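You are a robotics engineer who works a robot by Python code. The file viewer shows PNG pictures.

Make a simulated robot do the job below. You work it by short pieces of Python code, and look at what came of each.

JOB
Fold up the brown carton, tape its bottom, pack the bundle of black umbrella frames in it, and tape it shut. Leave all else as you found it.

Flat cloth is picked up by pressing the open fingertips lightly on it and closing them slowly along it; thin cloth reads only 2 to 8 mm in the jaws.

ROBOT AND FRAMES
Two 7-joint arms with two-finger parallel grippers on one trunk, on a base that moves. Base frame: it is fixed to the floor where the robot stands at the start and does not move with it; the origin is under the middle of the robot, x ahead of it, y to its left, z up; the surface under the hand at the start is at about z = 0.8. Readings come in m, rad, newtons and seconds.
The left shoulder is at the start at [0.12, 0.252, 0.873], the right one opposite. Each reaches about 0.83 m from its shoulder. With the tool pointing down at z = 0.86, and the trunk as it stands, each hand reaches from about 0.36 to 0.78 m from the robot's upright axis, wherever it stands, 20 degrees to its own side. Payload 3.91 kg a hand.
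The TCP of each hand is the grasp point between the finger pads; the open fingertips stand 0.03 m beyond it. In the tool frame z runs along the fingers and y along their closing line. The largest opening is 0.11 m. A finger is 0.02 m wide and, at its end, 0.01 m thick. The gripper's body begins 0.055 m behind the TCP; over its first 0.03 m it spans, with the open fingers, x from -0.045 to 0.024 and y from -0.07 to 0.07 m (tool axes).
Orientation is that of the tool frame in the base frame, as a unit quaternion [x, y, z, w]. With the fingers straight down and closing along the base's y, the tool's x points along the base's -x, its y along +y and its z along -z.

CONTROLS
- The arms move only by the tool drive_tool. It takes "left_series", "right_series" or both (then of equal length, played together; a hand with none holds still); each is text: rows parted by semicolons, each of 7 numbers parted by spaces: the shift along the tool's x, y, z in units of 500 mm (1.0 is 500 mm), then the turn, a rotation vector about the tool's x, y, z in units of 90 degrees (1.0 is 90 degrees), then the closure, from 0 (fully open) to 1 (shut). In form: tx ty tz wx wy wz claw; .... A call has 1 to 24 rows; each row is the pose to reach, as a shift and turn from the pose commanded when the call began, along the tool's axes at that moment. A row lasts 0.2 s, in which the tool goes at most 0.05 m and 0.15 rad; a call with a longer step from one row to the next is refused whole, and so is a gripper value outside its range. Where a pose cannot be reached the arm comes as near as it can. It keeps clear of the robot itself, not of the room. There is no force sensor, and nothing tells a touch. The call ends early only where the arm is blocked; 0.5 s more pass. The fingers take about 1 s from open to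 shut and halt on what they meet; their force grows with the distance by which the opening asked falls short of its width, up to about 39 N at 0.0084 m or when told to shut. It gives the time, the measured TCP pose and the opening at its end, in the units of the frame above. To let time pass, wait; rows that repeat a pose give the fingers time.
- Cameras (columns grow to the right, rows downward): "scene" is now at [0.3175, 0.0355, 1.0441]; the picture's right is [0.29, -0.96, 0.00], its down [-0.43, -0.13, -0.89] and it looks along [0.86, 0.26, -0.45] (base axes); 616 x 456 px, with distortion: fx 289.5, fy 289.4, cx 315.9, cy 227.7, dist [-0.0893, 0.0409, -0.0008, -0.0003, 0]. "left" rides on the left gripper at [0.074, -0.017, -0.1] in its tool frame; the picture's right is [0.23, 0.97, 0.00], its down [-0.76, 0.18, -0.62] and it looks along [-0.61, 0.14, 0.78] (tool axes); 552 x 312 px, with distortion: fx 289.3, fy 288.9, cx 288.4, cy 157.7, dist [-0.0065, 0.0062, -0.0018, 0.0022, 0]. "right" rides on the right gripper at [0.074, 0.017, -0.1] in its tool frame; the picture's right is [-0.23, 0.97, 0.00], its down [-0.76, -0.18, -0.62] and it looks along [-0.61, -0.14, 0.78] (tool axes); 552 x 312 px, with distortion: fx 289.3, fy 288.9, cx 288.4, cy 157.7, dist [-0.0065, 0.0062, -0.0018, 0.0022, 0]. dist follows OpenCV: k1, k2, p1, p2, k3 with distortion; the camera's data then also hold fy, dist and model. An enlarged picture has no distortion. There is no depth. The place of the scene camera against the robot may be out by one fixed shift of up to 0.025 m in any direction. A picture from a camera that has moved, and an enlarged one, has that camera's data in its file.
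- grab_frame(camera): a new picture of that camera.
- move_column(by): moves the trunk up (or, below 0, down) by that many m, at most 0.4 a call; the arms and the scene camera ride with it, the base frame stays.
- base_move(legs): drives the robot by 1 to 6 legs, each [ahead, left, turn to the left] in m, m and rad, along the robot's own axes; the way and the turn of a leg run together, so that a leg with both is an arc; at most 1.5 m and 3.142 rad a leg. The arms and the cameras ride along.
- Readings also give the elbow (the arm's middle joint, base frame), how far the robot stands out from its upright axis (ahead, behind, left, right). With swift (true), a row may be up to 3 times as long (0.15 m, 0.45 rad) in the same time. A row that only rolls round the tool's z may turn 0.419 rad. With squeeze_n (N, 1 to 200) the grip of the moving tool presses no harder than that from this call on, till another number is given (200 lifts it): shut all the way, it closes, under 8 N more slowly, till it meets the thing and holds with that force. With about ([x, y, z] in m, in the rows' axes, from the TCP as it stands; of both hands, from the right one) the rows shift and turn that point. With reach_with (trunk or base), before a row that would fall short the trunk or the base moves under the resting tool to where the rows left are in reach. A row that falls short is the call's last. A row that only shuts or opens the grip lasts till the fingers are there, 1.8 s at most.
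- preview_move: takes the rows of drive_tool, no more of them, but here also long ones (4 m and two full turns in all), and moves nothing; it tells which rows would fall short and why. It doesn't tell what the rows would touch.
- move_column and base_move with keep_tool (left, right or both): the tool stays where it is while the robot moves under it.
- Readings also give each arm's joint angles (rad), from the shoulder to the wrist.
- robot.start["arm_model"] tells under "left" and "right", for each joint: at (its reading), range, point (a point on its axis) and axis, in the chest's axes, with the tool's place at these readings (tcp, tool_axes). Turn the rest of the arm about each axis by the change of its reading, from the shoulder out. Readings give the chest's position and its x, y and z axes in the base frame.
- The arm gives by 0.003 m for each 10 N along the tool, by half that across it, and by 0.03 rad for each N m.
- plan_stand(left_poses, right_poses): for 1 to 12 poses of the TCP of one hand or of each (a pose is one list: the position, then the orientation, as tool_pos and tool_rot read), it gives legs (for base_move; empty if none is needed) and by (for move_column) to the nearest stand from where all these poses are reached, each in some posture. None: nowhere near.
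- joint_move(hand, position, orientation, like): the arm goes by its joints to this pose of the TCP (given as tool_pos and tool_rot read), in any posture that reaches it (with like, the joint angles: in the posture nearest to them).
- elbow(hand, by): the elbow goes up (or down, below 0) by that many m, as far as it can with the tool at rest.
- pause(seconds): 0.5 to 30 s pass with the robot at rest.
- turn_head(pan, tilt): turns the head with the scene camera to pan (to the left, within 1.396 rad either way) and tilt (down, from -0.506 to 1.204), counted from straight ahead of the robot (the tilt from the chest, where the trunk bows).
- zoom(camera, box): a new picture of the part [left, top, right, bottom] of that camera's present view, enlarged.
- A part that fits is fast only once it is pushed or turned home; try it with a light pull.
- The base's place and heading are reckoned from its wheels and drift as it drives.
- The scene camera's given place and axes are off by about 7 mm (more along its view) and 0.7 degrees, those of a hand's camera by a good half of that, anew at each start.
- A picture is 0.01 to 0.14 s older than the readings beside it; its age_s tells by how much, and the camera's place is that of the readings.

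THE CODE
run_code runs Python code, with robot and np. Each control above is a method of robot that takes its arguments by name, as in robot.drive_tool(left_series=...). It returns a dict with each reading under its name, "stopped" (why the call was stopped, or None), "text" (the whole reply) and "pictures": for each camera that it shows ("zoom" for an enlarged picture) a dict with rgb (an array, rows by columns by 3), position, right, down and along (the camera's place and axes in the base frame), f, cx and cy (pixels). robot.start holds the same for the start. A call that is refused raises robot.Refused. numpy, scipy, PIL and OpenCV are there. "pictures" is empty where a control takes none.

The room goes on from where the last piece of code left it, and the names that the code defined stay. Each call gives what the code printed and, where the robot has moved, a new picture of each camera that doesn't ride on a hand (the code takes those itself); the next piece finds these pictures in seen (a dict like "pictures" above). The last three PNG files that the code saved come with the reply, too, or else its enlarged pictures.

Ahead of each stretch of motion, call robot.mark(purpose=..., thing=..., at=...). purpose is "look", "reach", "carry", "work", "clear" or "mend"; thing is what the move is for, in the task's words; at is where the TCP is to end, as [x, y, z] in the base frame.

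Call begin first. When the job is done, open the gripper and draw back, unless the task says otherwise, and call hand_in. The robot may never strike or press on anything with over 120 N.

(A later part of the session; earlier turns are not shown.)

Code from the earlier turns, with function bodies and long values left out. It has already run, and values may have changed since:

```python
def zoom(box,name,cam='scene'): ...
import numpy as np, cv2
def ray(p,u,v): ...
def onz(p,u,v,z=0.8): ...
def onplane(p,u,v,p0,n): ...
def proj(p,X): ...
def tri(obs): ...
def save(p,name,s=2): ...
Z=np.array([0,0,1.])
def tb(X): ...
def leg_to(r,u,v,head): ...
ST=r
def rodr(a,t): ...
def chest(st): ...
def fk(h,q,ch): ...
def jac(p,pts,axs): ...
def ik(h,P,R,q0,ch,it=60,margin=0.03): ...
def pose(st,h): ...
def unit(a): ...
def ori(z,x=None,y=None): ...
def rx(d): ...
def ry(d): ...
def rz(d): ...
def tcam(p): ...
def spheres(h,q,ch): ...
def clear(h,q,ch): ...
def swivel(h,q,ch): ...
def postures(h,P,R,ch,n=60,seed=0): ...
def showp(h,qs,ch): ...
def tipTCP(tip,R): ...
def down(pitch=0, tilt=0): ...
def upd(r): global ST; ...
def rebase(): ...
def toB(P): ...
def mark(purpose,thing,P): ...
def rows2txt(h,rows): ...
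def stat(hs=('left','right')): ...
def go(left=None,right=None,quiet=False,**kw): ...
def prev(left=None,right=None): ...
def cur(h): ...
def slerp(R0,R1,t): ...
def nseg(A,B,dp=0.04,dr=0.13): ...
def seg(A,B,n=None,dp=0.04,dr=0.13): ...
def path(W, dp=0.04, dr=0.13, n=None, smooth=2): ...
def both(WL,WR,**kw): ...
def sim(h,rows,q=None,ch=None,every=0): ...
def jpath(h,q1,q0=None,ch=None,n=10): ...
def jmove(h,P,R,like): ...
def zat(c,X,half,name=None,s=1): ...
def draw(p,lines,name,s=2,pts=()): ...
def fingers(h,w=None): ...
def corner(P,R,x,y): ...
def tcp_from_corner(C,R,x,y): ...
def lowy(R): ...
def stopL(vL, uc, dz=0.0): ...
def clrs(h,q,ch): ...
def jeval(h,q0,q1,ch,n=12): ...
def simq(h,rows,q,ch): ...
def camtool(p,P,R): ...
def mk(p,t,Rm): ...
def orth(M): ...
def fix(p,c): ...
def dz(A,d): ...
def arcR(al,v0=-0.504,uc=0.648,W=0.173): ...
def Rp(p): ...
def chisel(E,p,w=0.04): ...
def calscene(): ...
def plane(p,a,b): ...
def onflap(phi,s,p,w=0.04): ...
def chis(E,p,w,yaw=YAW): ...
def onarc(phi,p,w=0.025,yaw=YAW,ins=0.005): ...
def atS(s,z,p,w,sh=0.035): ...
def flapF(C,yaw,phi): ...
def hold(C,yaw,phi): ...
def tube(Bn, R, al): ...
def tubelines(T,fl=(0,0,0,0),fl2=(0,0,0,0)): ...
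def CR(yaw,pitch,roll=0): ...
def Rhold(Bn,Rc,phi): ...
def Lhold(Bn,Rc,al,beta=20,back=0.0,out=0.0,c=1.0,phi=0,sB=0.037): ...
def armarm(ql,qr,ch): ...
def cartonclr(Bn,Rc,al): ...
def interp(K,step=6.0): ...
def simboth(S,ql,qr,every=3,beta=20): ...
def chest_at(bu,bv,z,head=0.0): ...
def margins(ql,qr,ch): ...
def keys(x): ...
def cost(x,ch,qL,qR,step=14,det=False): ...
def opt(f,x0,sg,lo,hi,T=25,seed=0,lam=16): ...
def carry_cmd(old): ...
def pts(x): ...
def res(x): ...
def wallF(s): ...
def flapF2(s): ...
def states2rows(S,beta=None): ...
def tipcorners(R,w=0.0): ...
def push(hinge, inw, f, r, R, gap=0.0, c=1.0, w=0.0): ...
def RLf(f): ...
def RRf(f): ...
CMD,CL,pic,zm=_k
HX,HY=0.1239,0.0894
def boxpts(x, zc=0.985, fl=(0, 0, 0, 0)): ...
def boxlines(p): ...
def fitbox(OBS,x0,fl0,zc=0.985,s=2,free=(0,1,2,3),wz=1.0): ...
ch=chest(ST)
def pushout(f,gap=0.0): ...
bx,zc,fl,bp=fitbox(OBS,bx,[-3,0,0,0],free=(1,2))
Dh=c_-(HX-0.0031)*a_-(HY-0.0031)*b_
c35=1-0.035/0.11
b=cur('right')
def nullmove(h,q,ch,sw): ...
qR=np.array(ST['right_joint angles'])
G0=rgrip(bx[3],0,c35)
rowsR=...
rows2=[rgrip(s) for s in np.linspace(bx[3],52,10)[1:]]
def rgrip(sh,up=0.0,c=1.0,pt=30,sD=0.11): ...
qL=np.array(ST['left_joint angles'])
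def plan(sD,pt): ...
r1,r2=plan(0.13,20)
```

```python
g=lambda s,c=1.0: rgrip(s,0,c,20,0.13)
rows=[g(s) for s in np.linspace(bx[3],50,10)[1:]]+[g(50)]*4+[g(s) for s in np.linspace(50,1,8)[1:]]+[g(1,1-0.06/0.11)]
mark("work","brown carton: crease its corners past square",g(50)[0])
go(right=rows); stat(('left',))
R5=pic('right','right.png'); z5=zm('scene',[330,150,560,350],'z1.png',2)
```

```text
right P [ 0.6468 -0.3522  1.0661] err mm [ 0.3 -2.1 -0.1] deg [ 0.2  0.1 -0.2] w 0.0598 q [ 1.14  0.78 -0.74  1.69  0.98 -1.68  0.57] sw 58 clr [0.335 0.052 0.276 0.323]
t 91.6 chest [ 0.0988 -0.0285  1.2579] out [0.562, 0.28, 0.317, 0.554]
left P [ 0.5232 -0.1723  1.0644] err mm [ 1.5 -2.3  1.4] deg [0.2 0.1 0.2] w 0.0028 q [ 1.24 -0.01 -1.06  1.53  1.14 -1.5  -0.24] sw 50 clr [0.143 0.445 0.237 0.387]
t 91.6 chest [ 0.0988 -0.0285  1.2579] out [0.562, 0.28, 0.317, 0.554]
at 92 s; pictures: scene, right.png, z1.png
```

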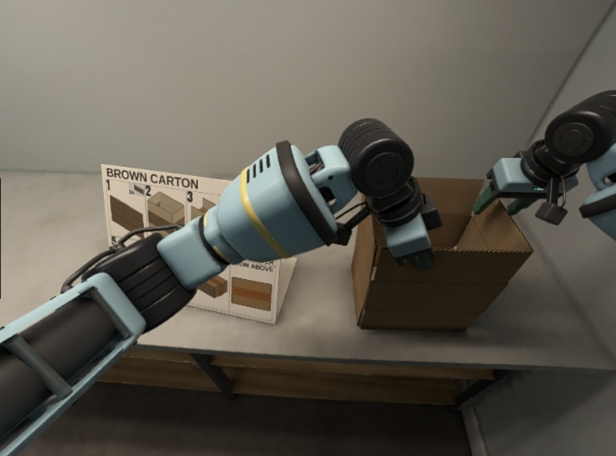

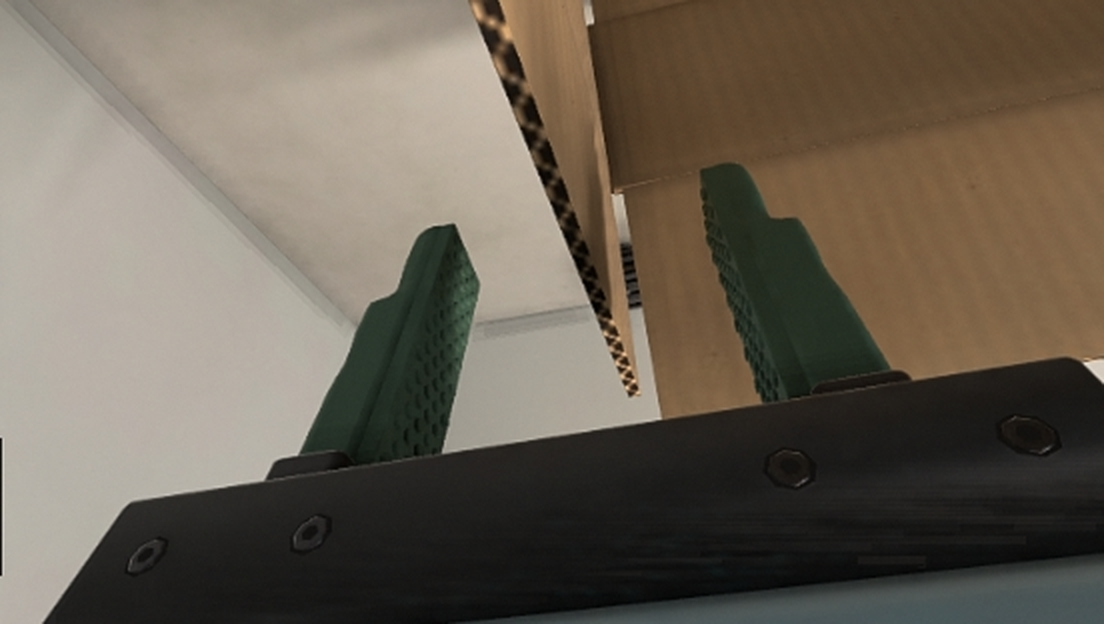

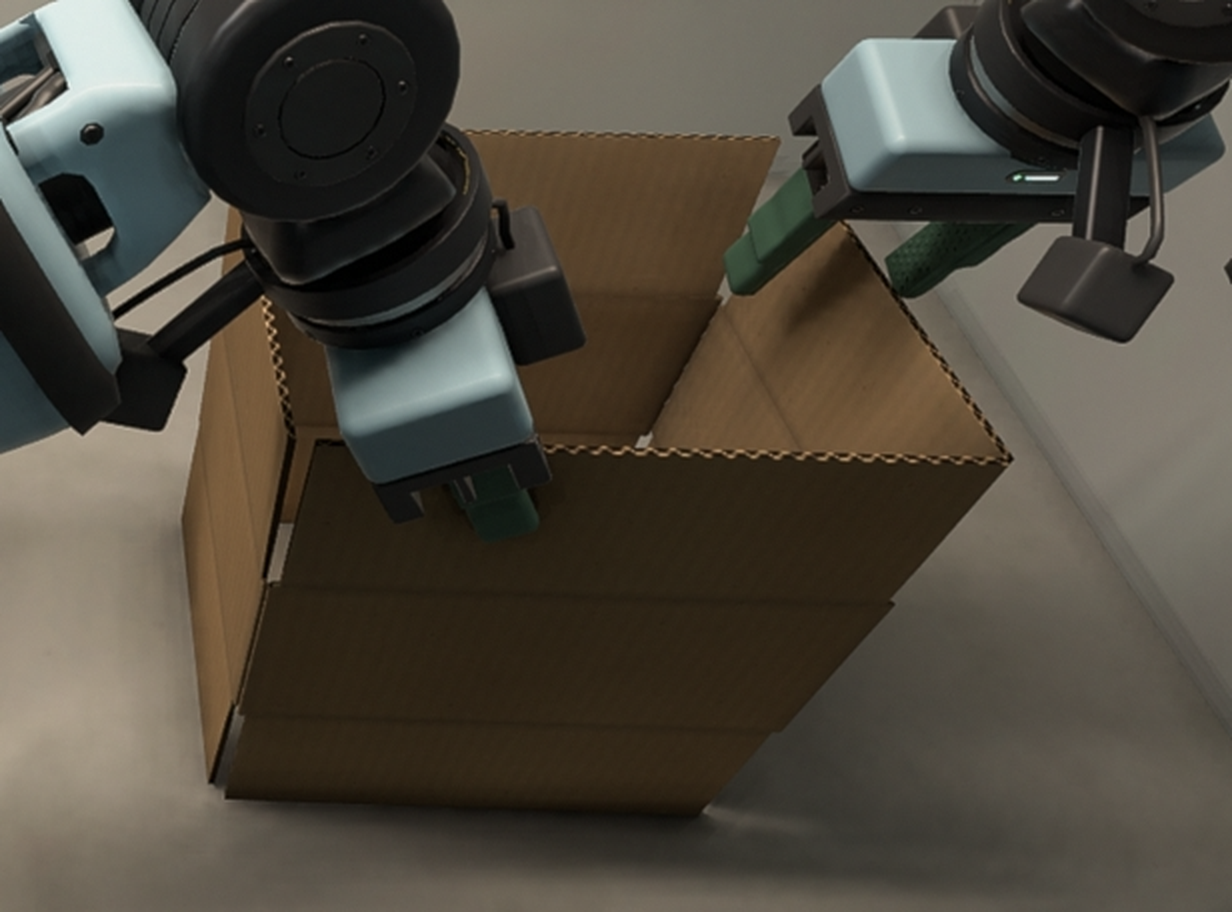

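```python
OBS=[(R5,'Rh+',(612,194)),(R5,'Rt+',(632,396)),(z5,'Nt+',(315,445)),(z5,'Nt-',(1010,460)),(z5,'Nb+',(226,797)),(z5,'Lb-',(209,782)),(z5,'Nb-',(701,815)),(z5,'Nh-',(888,603)),(z5,'Nh+',(280,585)),(z5,'Ft-',(779,140)),(z5,'Lb+',(183,520)),(z5,'Lt-',(290,434))]
bx,zc,fl,bp=fitbox(OBS,bx,[-3,0,0,0])
def hinges(bx,zc,off=0.04,offR=0.045):
    a=rz(bx[2])@np.array([0,1.,0]); b=rz(bx[2]+bx[3])@np.array([1.,0,0]); c=np.array([bx[0],bx[1],zc-0.003]); nb=np.cross(Z,b)
    return c+HX*a+off*b,-nb,c-HX*a+offR*b,nb
def RLf(f): return ori(down(26-6*np.clip(f/100,0,1),-18),x=[0,1,0])
def RRf(f): return ori(down(22-7*np.clip(f/100,0,1),10+4*np.clip(f/100,0,1)),x=[-1,0,0])
HL,iL,HR,iR=hinges([bx[0],bx[1],bx[2],0],0.986,0.03)
L0_=push(HL,iL,0,0.064,RLf(0),gap=0.014); R0_=push(HR,iR,0,0.064,RRf(0),gap=0.014)
a=cur('left'); b=cur('right'); a1=(a[0],a[1],1-0.03/0.11)
rowsL=[a1]+path([a1,(a[0]+[0,0.02,0.06],a[1],a1[2]),(L0_[0]+[-0.03,0.012,0.055],L0_[1],1.0),(L0_[0]+[0,0.003,0.02],L0_[1],1.0),L0_])
rowsR=path([b,(b[0]+[0,0,0.055],b[1],b[2]),(R0_[0]+[0,-0.003,0.045],R0_[1],1.0),R0_],n=len(rowsL))
ql=sim('left',rowsL); qr=sim('right',rowsR)
FL=[push(HL,iL,f,0.064,RLf(f)) for f in np.arange(0,141,14)]; FR=[push(HR,iR,f,0.064,RRf(f)) for f in np.arange(0,141,14)]
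ql=sim('left',FL,ql); qr=sim('right',FR,qr); print(armarm(ql,qr,ch))
prev(left=rowsL+FL,right=rowsR+FR)
for P,R,c in rowsL: print(np.round(P+0.03*R[:,2],3),round(c,2),end=' ')
print()
for P,R,c in rowsR: print(np.round(P+0.03*R[:,2],3),round(c,2),end=' ')
```

```text
box [ 0.6118 -0.2239  0.7126  2.3325  0.9882] flaps [-4.2 -0.9  0.4 -1.8]
[-1.1 -5.   0.4  3.   0.2 -0.4 -0.9  0.9  0.2 -0.5  2.   1.   0.1 -1.9
 -1.3  0.   0.   0.2  0.2 -0.2 -0.3 -1.3  0.   0.9]
left n 8 worst clr [0.082 0.383 0.236 0.383] maxerr 0.0000 end q [ 1.35  0.2  -1.16  1.6   0.87 -1.48 -0.4 ] sw 62
right n 8 worst clr [0.337 0.034 0.281 0.242] maxerr 0.0000 end q [ 1.06  0.85 -0.61  1.65  1.12 -1.58  0.52] sw 56
left n 11 worst clr [0.085 0.369 0.193 0.31 ] maxerr 0.0000 end q [ 1.26 -0.03 -1.25  1.22  0.83 -1.29 -0.46] sw 59
right n 11 worst clr [0.28  0.039 0.2   0.387] maxerr 0.0000 end q [ 0.97  0.68 -0.72  1.54  1.05 -1.48  0.56] sw 55
0.07868799405822977
every row is in reach
[ 0.522 -0.185  1.037] 0.73 [ 0.522 -0.173  1.071] 0.73 [ 0.537 -0.149  1.092] 0.78 [ 0.557 -0.123  1.097] 0.84 [ 0.578 -0.1    1.098] 0.9 [ 0.602 -0.077  1.095] 0.96 [ 0.629 -0.068  1.077] 1.0 [ 0.64  -0.074  1.044] 1.0 
[ 0.657 -0.35   1.054] 0.45 [ 0.657 -0.35   1.071] 0.46 [ 0.657 -0.353  1.086] 0.53 [ 0.658 -0.361  1.092] 0.69 [ 0.658 -0.369  1.09 ] 0.85 [ 0.659 -0.375  1.079] 0.98 [ 0.659 -0.375  1.062] 1.0 [ 0.659 -0.373  1.046] 1.0
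at 92 s; pictures: scene
```

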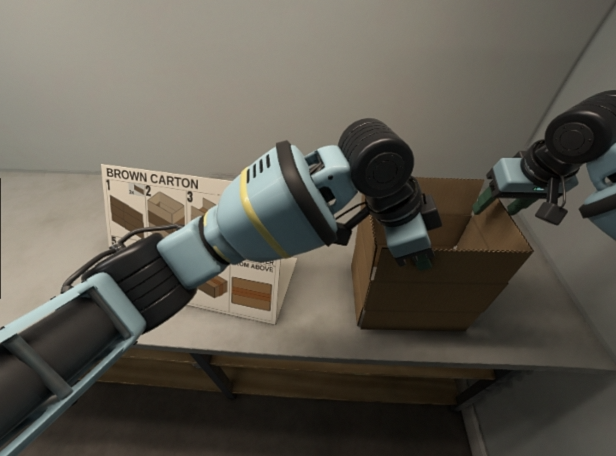

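```python
b1=(b[0]+[0,0,0.058],b[1],b[2]); b2=(R0_[0]+[0,-0.003,0.05],R0_[1],1.0)
rowsR=seg(b,b1,2)+[(P,R,1.0) for P,R,c in seg(b1,b2,4)]+seg(b2,R0_,2)
sim('right',rowsR)
mark("reach","short bottom flaps of the brown carton",L0_[0])
go(left=rowsL,right=rowsR)
R5=pic('right','right.png'); L4=pic('left','left.png'); z5=zm('scene',[330,150,560,350],'z1.png',2)
```

```text
right n 8 worst clr [0.341 0.034 0.28  0.207] maxerr 0.0000 end q [ 1.06  0.85 -0.61  1.65  1.12 -1.58  0.52] sw 56
left P [ 0.6284 -0.0672  1.0724] err mm [ 1.1 -1.2  2.2] deg [ 0.5 -0.   0.4] w 0.0 q [ 1.36  0.19 -1.15  1.59  0.87 -1.49 -0.41] sw 62 clr [0.083 0.381 0.27  0.52 ]
right P [ 0.6478 -0.3783  1.0741] err mm [ 0.3 -0.   0.5] deg [ 0.  -0.1 -0. ] w 0.0 q [ 1.05  0.84 -0.6   1.65  1.11 -1.59  0.52] sw 56 clr [0.378 0.036 0.279 0.419]
t 93.8 chest [ 0.0985 -0.0284  1.2579] out [0.56, 0.28, 0.358, 0.569]
at 94 s; pictures: scene, right.png, left.png, z1.png
```

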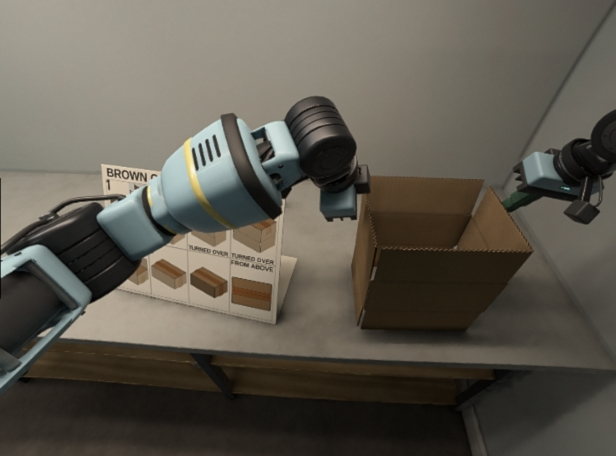

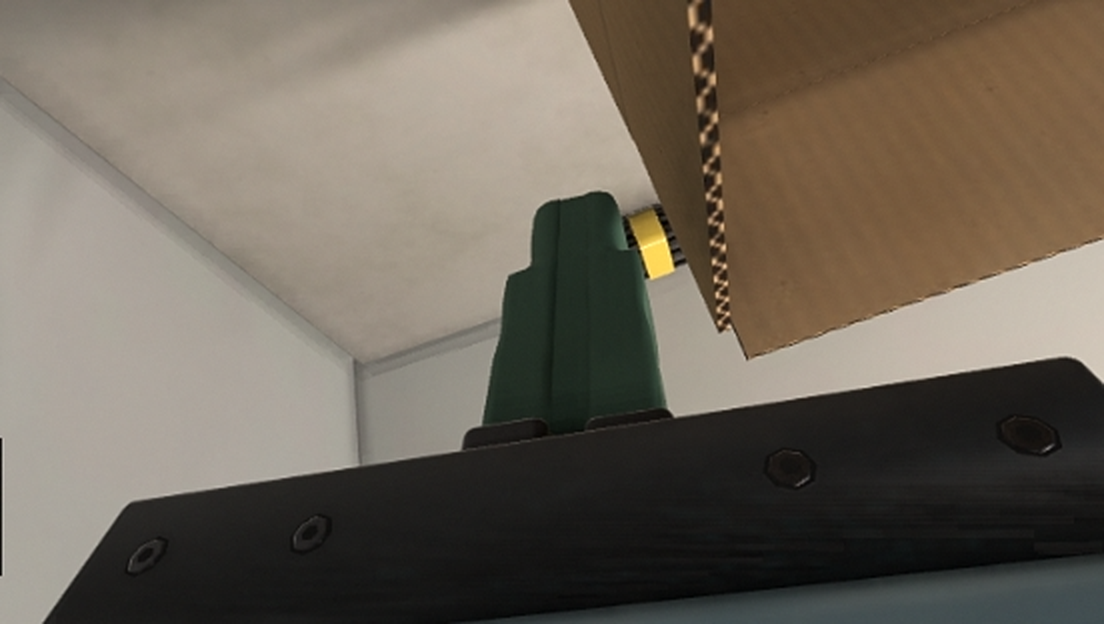

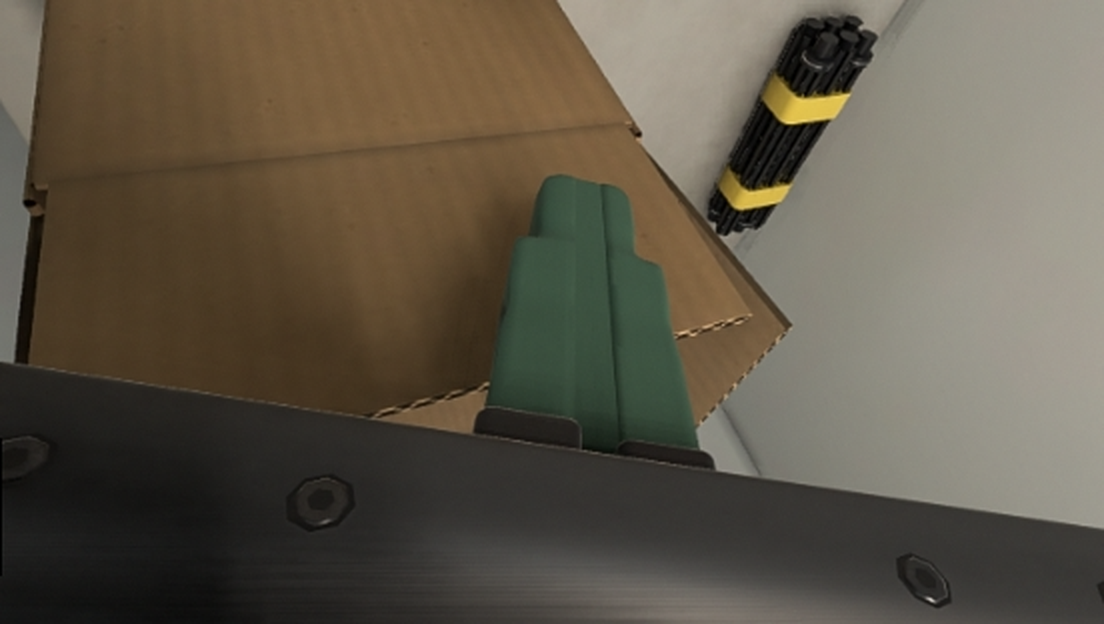

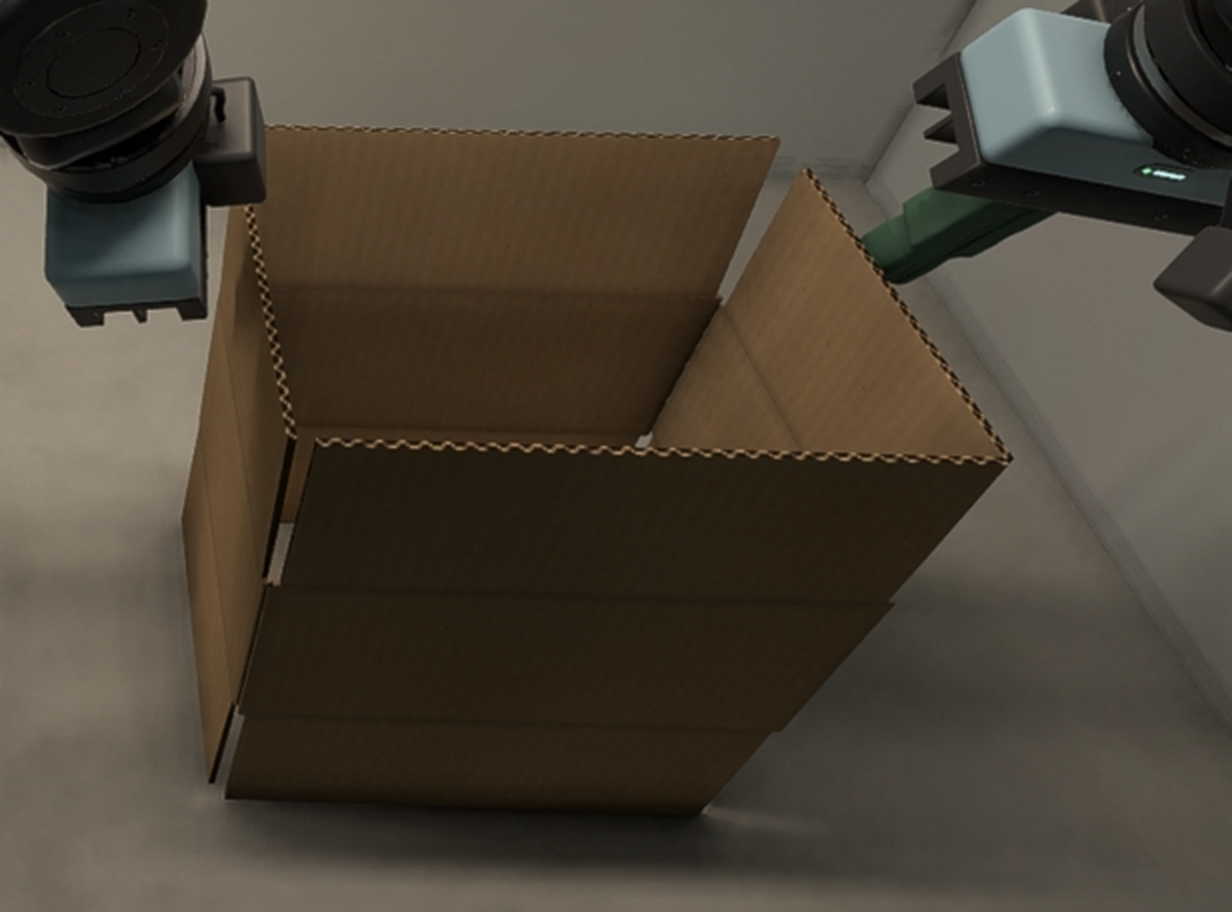

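```python
def RLf(f): t=np.clip(f/130,0,1); return ori(down(26-14*t,-18+5*t),x=[0,1,0])
def RRf(f): t=np.clip(f/130,0,1); return ori(down(22-7*t,12),x=[-1,0,0])
HL,iL,HR,iR=hinges(bx,0.987,0.03,0.04)
FL=lambda f: push(HL,iL,f,0.058,RLf(f)); FR=lambda f: push(HR,iR,f,0.058,RRf(f))
fs=[0,8,20,32,45]
mark("work","short bottom flaps: fold them in",FL(138)[0])
go(left=[FL(f) for f in fs],right=[FR(f) for f in fs])
z5=zm('scene',[330,150,560,350],'z1.png',2); R5=pic('right','right.png')
```

```text
left P [ 0.6328 -0.1199  1.0552] err mm [1.5 1.  1.3] deg [0.7 0.1 0.4] w 0.0 q [ 1.38  0.01 -1.17  1.35  0.89 -1.48 -0.43] sw 60 clr [0.093 0.369 0.276 0.413]
right P [ 0.6404 -0.3233  1.0559] err mm [-1.4 -0.8  0.8] deg [-0.2 -0.3 -0. ] w 0.0 q [ 1.04  0.76 -0.64  1.69  1.08 -1.61  0.62] sw 54 clr [0.326 0.057 0.259 0.398]
t 95.2 chest [ 0.0986 -0.0285  1.2579] out [0.559, 0.28, 0.317, 0.549]
at 95 s; pictures: scene, z1.png, right.png
```

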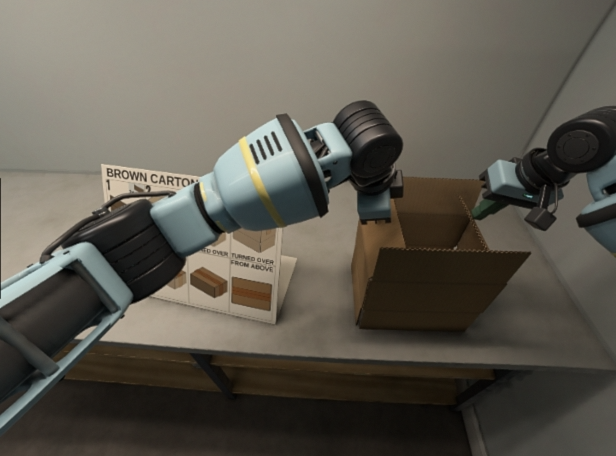

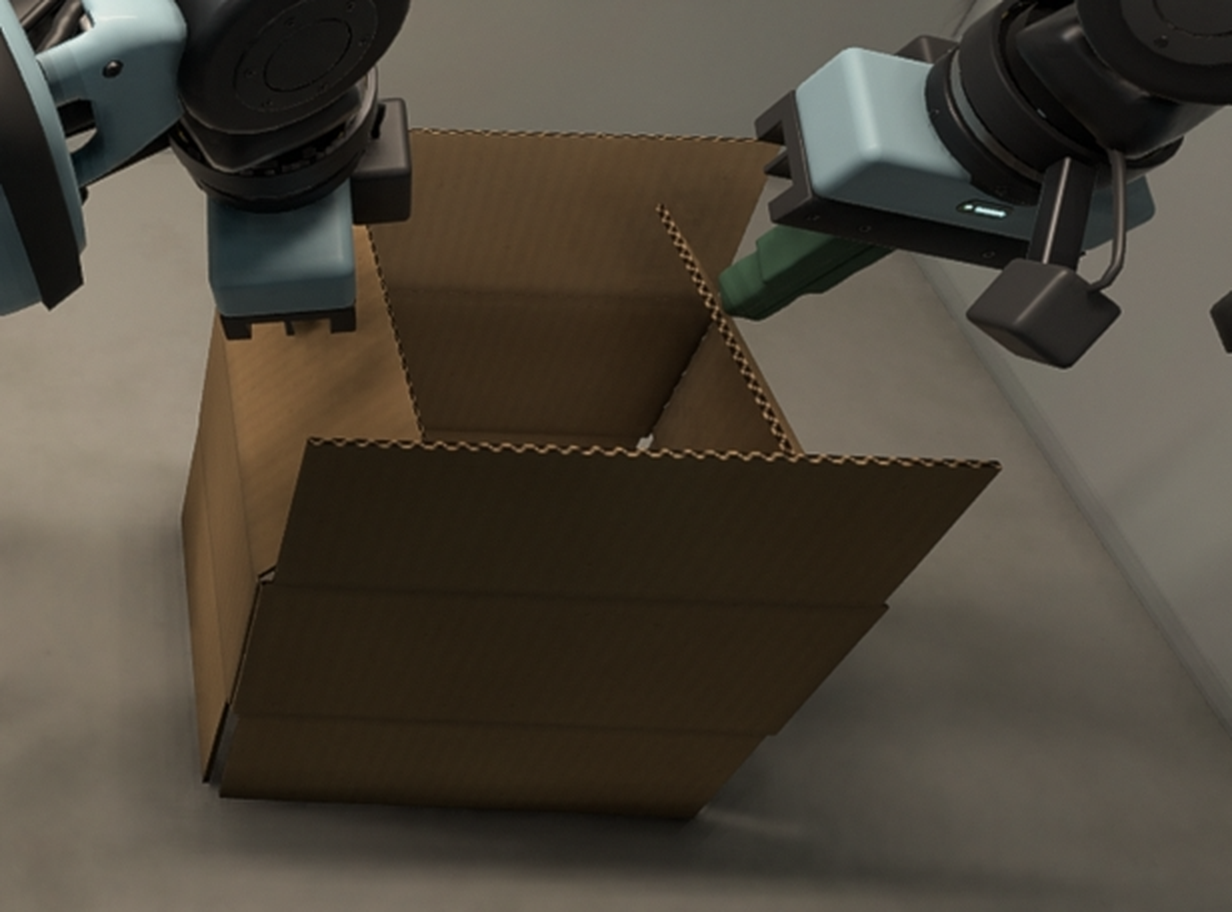

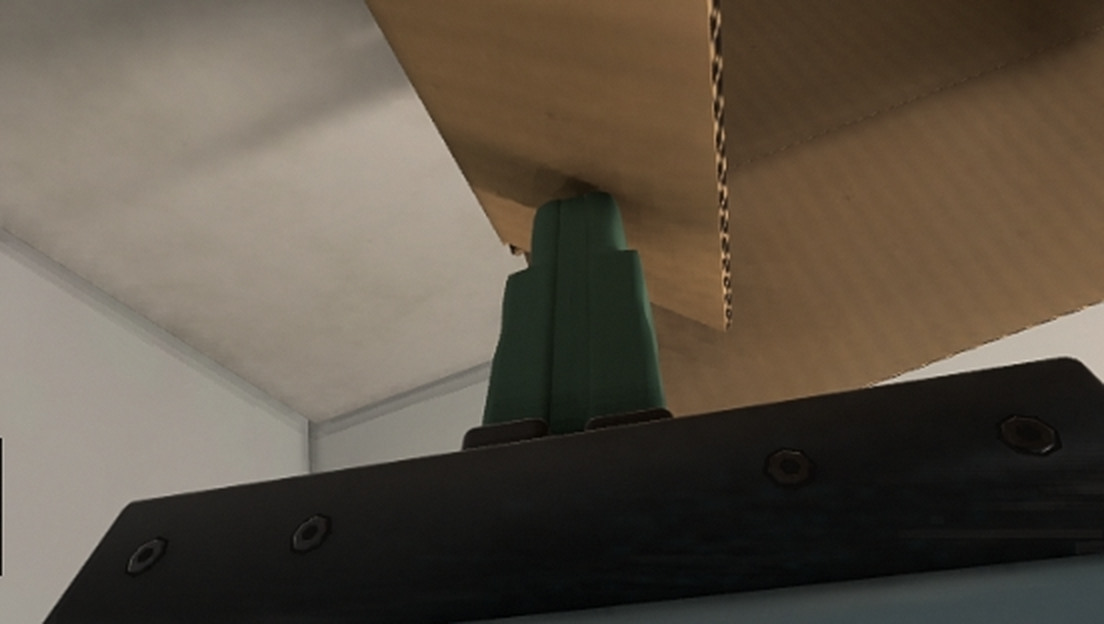

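```python
fs=[60,75,90,104,117,128,138,138,138,138,120,100,82,68]
go(left=[FL(f) for f in fs],right=[FR(f) for f in fs])
z5=zm('scene',[330,150,560,350],'z1.png',2); R5=pic('right','right.png'); L4=pic('left','left.png')
```

```text
left P [ 0.6335 -0.1387  1.039 ] err mm [-0.   0.9  1.6] deg [ 0.2 -0.   0.2] w 0.0 q [ 1.38 -0.05 -1.19  1.24  0.91 -1.45 -0.45] sw 60 clr [0.097 0.362 0.266 0.347]
right P [ 0.6399 -0.3051  1.0383] err mm [-1.6 -0.   0.5] deg [-0.2  0.1 -0.1] w 0.0 q [ 1.04  0.73 -0.68  1.68  1.06 -1.6   0.65] sw 55 clr [0.304 0.066 0.251 0.403]
t 98.5 chest [ 0.0994 -0.0284  1.2574] out [0.564, 0.28, 0.312, 0.54]
at 98 s; pictures: scene, z1.png, right.png, left.png
```

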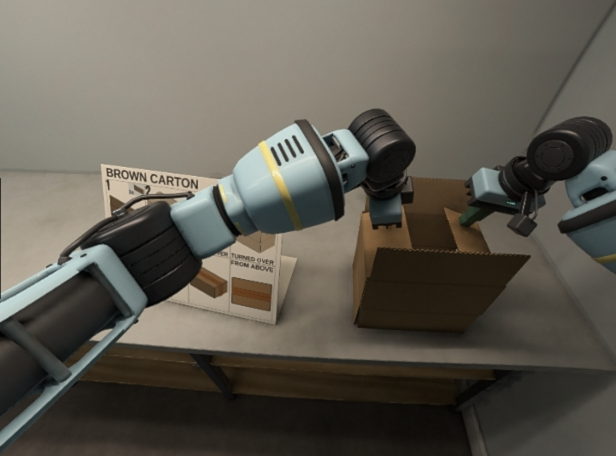

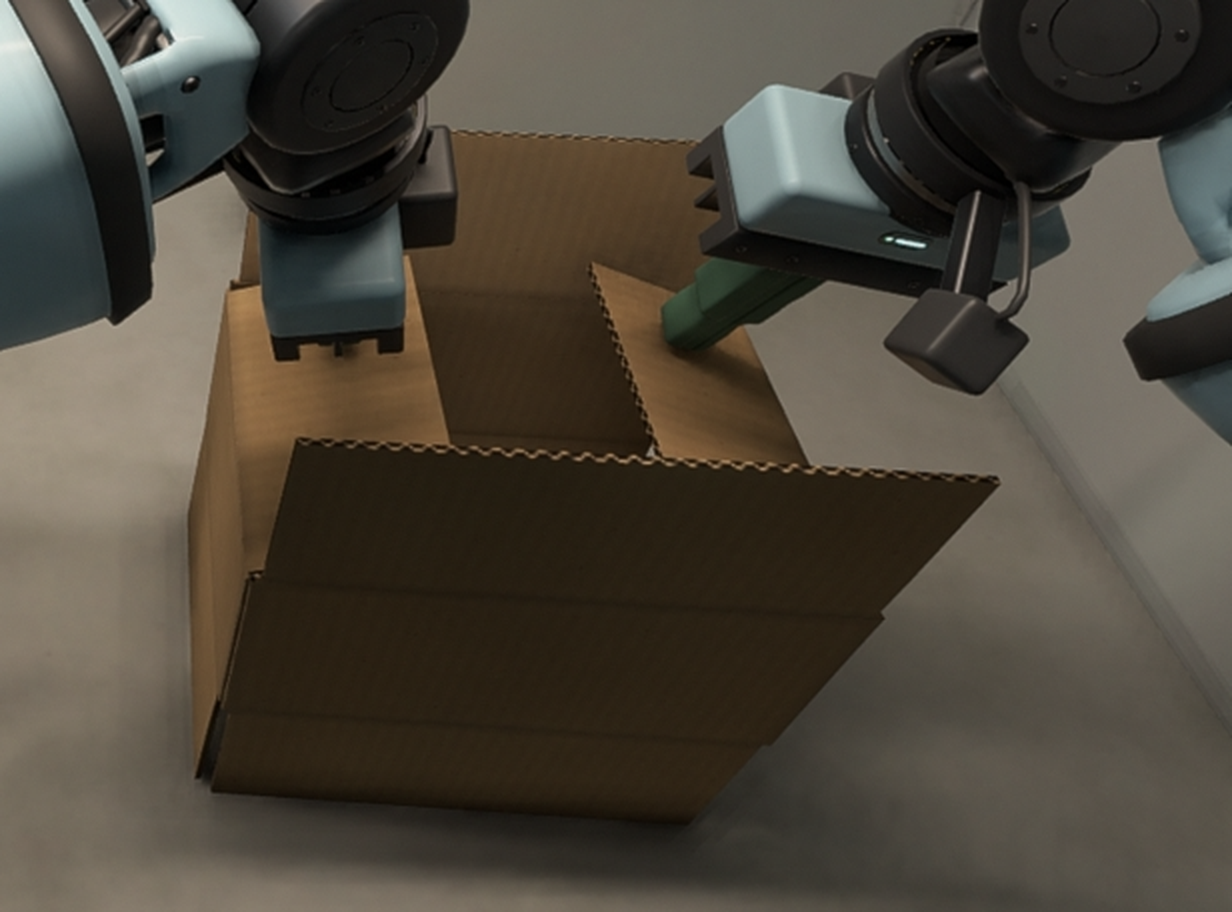

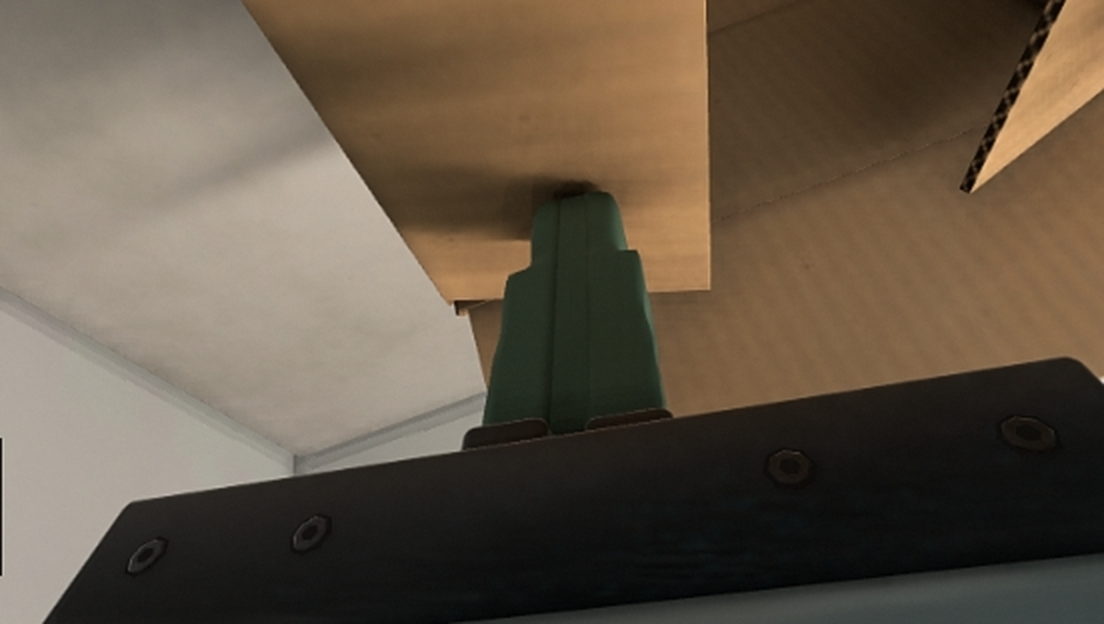

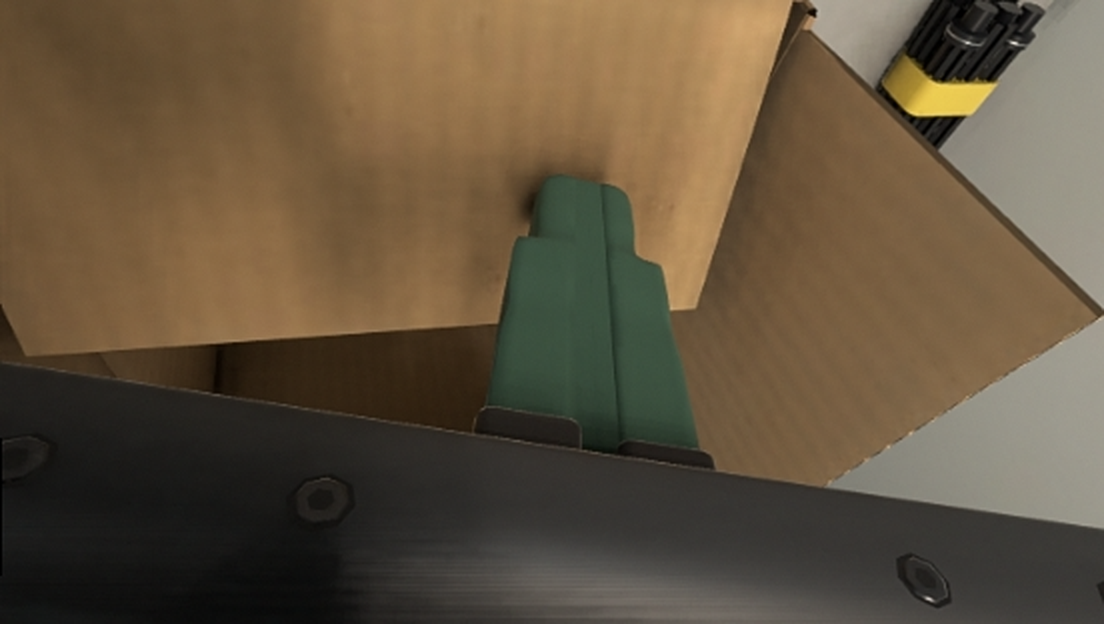

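```python
cen=np.array([bx[0]-0.001,bx[1]+0.001,0])
Rh=rz(-2)@ori(down(5,0),x=[-1,0,0])
def press2(z): return (cen+[0.045,0,z]-0.03*Rh[:,2],Rh,0.0)
a=cur('left'); b=cur('right')
def RLn(f): return rz(-28)@ori(down(52-10*np.clip(f/90,0,1),0),x=[0,1,0])
HN=cen+[-HY,0.07,0.987]
NL=lambda f,gap=0.0: push(HN,[1,0,0],f,0.06,RLn(f),gap=gap)
n0=NL(0,0.02)
rowsL=path([a,(a[0]+[-0.005,0.02,0.085],a[1],1.0),(n0[0]+[0.0,0.02,0.075],slerp(a[1],n0[1],0.8),1.0),(n0[0]+[-0.01,0,0.03],n0[1],1.0),n0])
b1=(b[0]+[0,0,0.05],b[1],1.0)
rowsR=seg(b,b1,2)+[b1]+seg(b1,press2(1.055),5)
ql=sim('left',rowsL); qr=sim('right',rowsR); qr=sim('right',[press2(0.98)],qr)
ql=sim('left',[NL(f) for f in (0,30,60,90)],ql); print(armarm(ql,qr,ch))
for P,R,c in rowsL: print(np.round(P+0.03*R[:,2],3),end=' ')
prev(left=rowsL,right=rowsR)
```

```text
left n 8 worst clr [0.111 0.367 0.245 0.289] maxerr 0.0000 end q [ 1.39  0.08 -1.58  2.09  0.35 -1.6  -0.15] sw 75
right n 8 worst clr [0.215 0.066 0.258 0.054] maxerr 0.0000 end q [ 1.34  0.43 -0.86  1.43  1.04 -1.95  0.77] sw 54
right n 1 worst clr [0.198 0.153 0.247 0.189] maxerr 0.0001 end q [ 1.22  0.44 -0.91  1.42  0.97 -1.82  0.75] sw 55
left n 4 worst clr [0.13  0.453 0.213 0.463] maxerr 0.0000 end q [ 1.41  0.1  -1.52  1.71  0.59 -1.31 -0.39] sw 76
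0.002828547733566531
[ 0.641 -0.138  1.048] [ 0.626 -0.131  1.082] [ 0.593 -0.129  1.098] [ 0.558 -0.129  1.104] [ 0.525 -0.131  1.106] [ 0.495 -0.136  1.102] [ 0.482 -0.148  1.077] [ 0.49  -0.153  1.04 ] every row is in reach
at 98 s; pictures: scene
```

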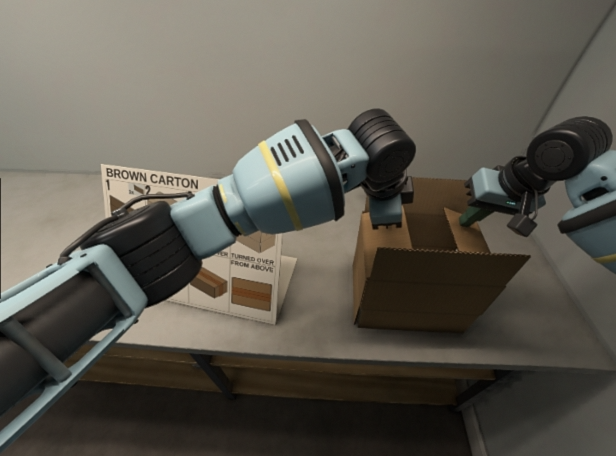

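```python
def RLn(f): return rz(-42)@ori(down(50-8*np.clip(f/90,0,1),0),x=[0,1,0])
HN=cen+[-HY,0.075,0.987]
NL=lambda f,gap=0.0: push(HN,[1,0,0],f,0.06,RLn(f),gap=gap)
n0=NL(0,0.02)
rowsL=path([a,(a[0]+[-0.005,0.02,0.085],a[1],1.0),(n0[0]+[0.0,0.02,0.075],slerp(a[1],n0[1],0.8),1.0),(n0[0]+[-0.01,0,0.03],n0[1],1.0),n0])
ql=sim('left',rowsL); ql=sim('left',[NL(f) for f in (0,30,60,90)],ql); print(armarm(ql,qr,ch))
mark("reach","short bottom flaps and near long flap",press2(1.055)[0])
go(left=rowsL,right=rowsR)
z5=zm('scene',[330,150,560,350],'z1.png',2); R5=pic('right','right.png'); L4=pic('left','left.png')
```

```text
left n 9 worst clr [0.11  0.367 0.246 0.335] maxerr 0.0000 end q [ 1.32  0.21 -1.48  2.14  0.45 -1.4  -0.44] sw 70
left n 4 worst clr [0.1   0.465 0.213 0.43 ] maxerr 0.0000 end q [ 1.36  0.19 -1.46  1.74  0.68 -1.16 -0.7 ] sw 73
0.016025212930120578
left P [ 0.4718 -0.1343  1.0588] err mm [ 0.6 -1.8 -0.4] deg [0.4 0.2 0.2] w 0.0 q [ 1.33  0.2  -1.48  2.13  0.46 -1.4  -0.44] sw 71 clr [0.182 0.476 0.248 0.387]
right P [ 0.6507 -0.2218  1.0848] err mm [-2.4  1.  -0.1] deg [-0.2 -0.1  0. ] w 0.1102 q [ 1.44  0.49 -1.04  1.43  1.18 -1.85  0.83] sw 64 clr [0.214 0.14  0.306 0.157]
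t 100.8 chest [ 0.0989 -0.0285  1.2577] out [0.585, 0.28, 0.355, 0.465]
at 101 s; pictures: scene, z1.png, right.png, left.png
```

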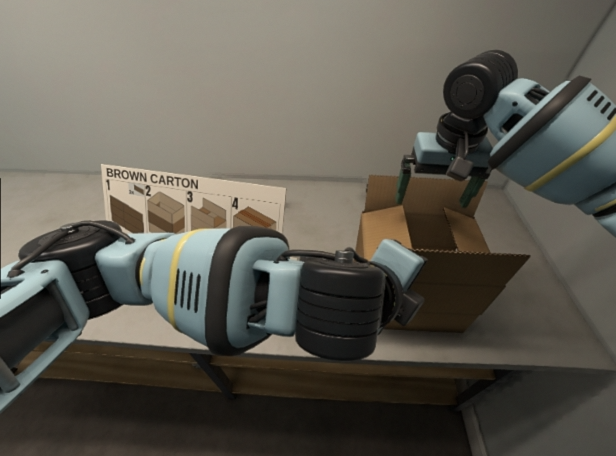

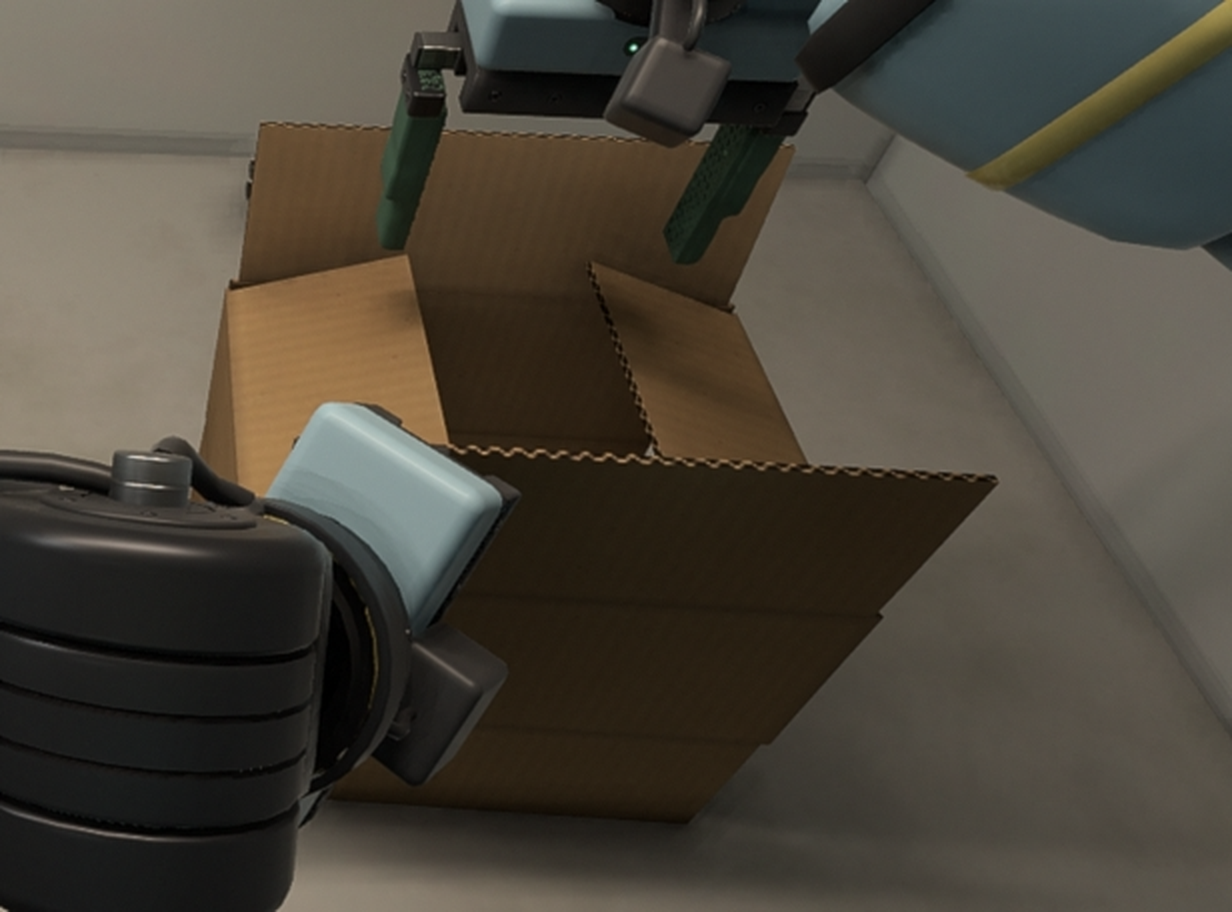

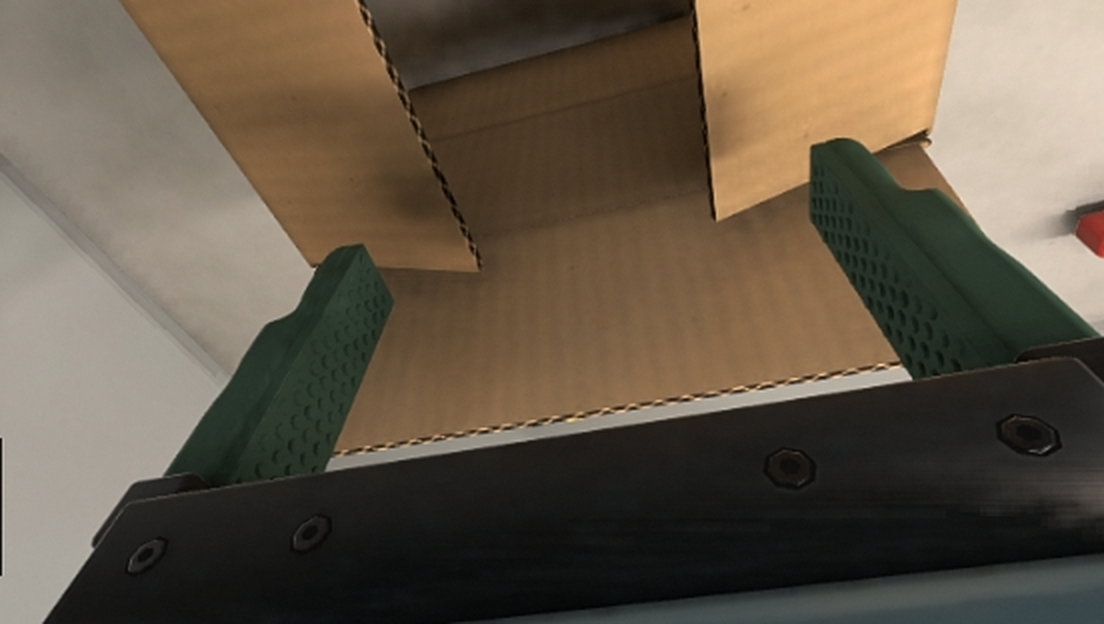

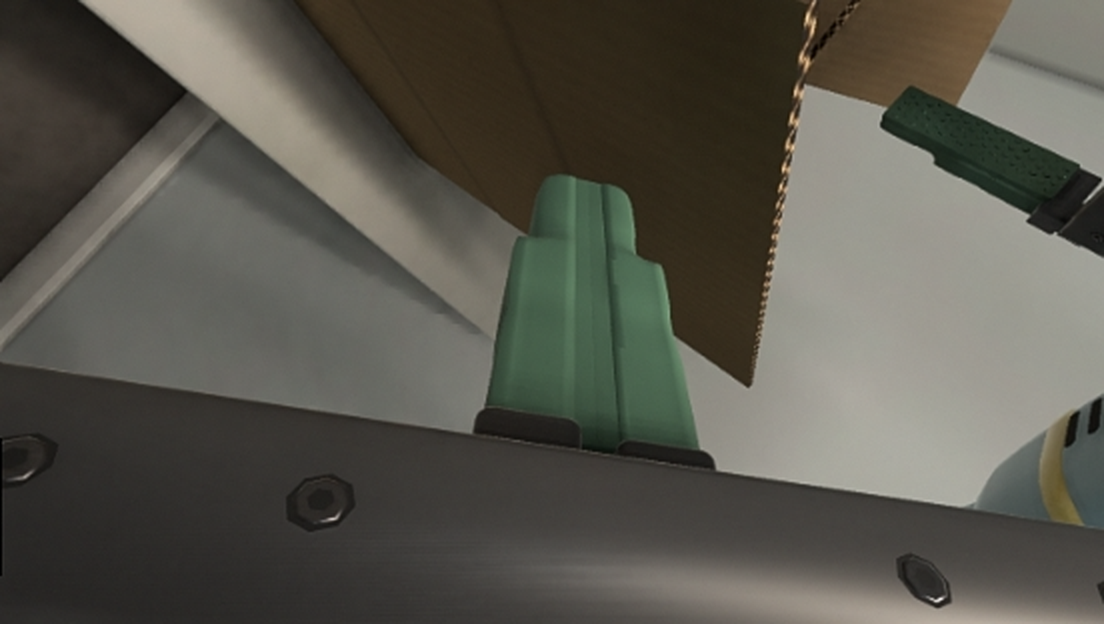

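```python
OBS=[(R5,'Rt+',(479,271)),(R5,'Lt+',(715,219)),(R5,'Rh+',(315,266)),(R5,'Lh+',(922,131)),(L4,'Nt-',(751,386)),(z5,'Nt-',(998,479)),(z5,'Nb-',(692,822)),(z5,'Nh-',(879,615)),(z5,'Ft+',(260,124)),(z5,'Lt+',(408,255)),(z5,'Rt+',(591,263)),(z5,'Lh+',(231,291)),(z5,'Rh+',(731,311))]
bx,zc,fl,bp=fitbox(OBS,bx,[-4,70,0,70],zc=0.987)
cen=np.array([bx[0],bx[1],0]); Rh=rz(bx[2])@ori(down(5,0),x=[-1,0,0]); bb=rz(bx[2])@np.array([1.,0,0]); aa=rz(bx[2])@np.array([0,1.,0])
def press2(z): return (cen+0.045*bb+[0,0,z]-0.03*Rh[:,2],Rh,0.0)
HN=cen-HY*bb+0.075*aa+[0,0,zc]
NL=lambda f,gap=0.0: push(HN,bb,f,0.06,RLn(f),gap=gap)
rowsR=seg(cur('right'),press2(1.005),2)+[press2(0.99),press2(zc-0.008)]
rowsL=[cur('left')]*2+[NL(0,0.012),NL(0,0.004)]+[NL(f) for f in (5,14,25,38)]
mark("work","short flaps held down, near long flap folded over them",NL(88)[0])
go(left=rowsL,right=rowsR)
z5=zm('scene',[330,150,560,350],'z1.png',2); R5=pic('right','right.png')
```

```text
box [ 0.6123 -0.225  -1.1019  0.7855  0.9851] flaps [-7.4 72.2 -1.5 70.1]
[-0.9  1.4 -0.8  2.1 -4.8  2.1  4.3 -0.5 -0.1 -2.1  0.6  1.2  1.8 -2.2
 -2.1 -0.1  0.1 -0.  -1.9  1.1 -1.6  0.3 -2.3  0.1  3.4  1.8]
left P [ 0.5385 -0.1357  1.0574] err mm [ 0.6 -1.4  2.1] deg [-0.  -0.2  0.2] w 0.0 q [ 1.37  0.21 -1.43  1.91  0.61 -1.25 -0.6 ] sw 72 clr [0.138 0.473 0.245 0.6  ]
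right P [ 0.6557 -0.228   1.0081] err mm [ 1.  -2.1  1.1] deg [-0.3 -0.3  0.1] w 0.1102 q [ 1.31  0.49 -1.08  1.4   1.09 -1.71  0.78] sw 65 clr [0.2   0.139 0.256 0.293]
t 102.8 chest [ 0.0979 -0.028   1.2581] out [0.588, 0.28, 0.353, 0.467]
at 103 s; pictures: scene, z1.png, right.png
```

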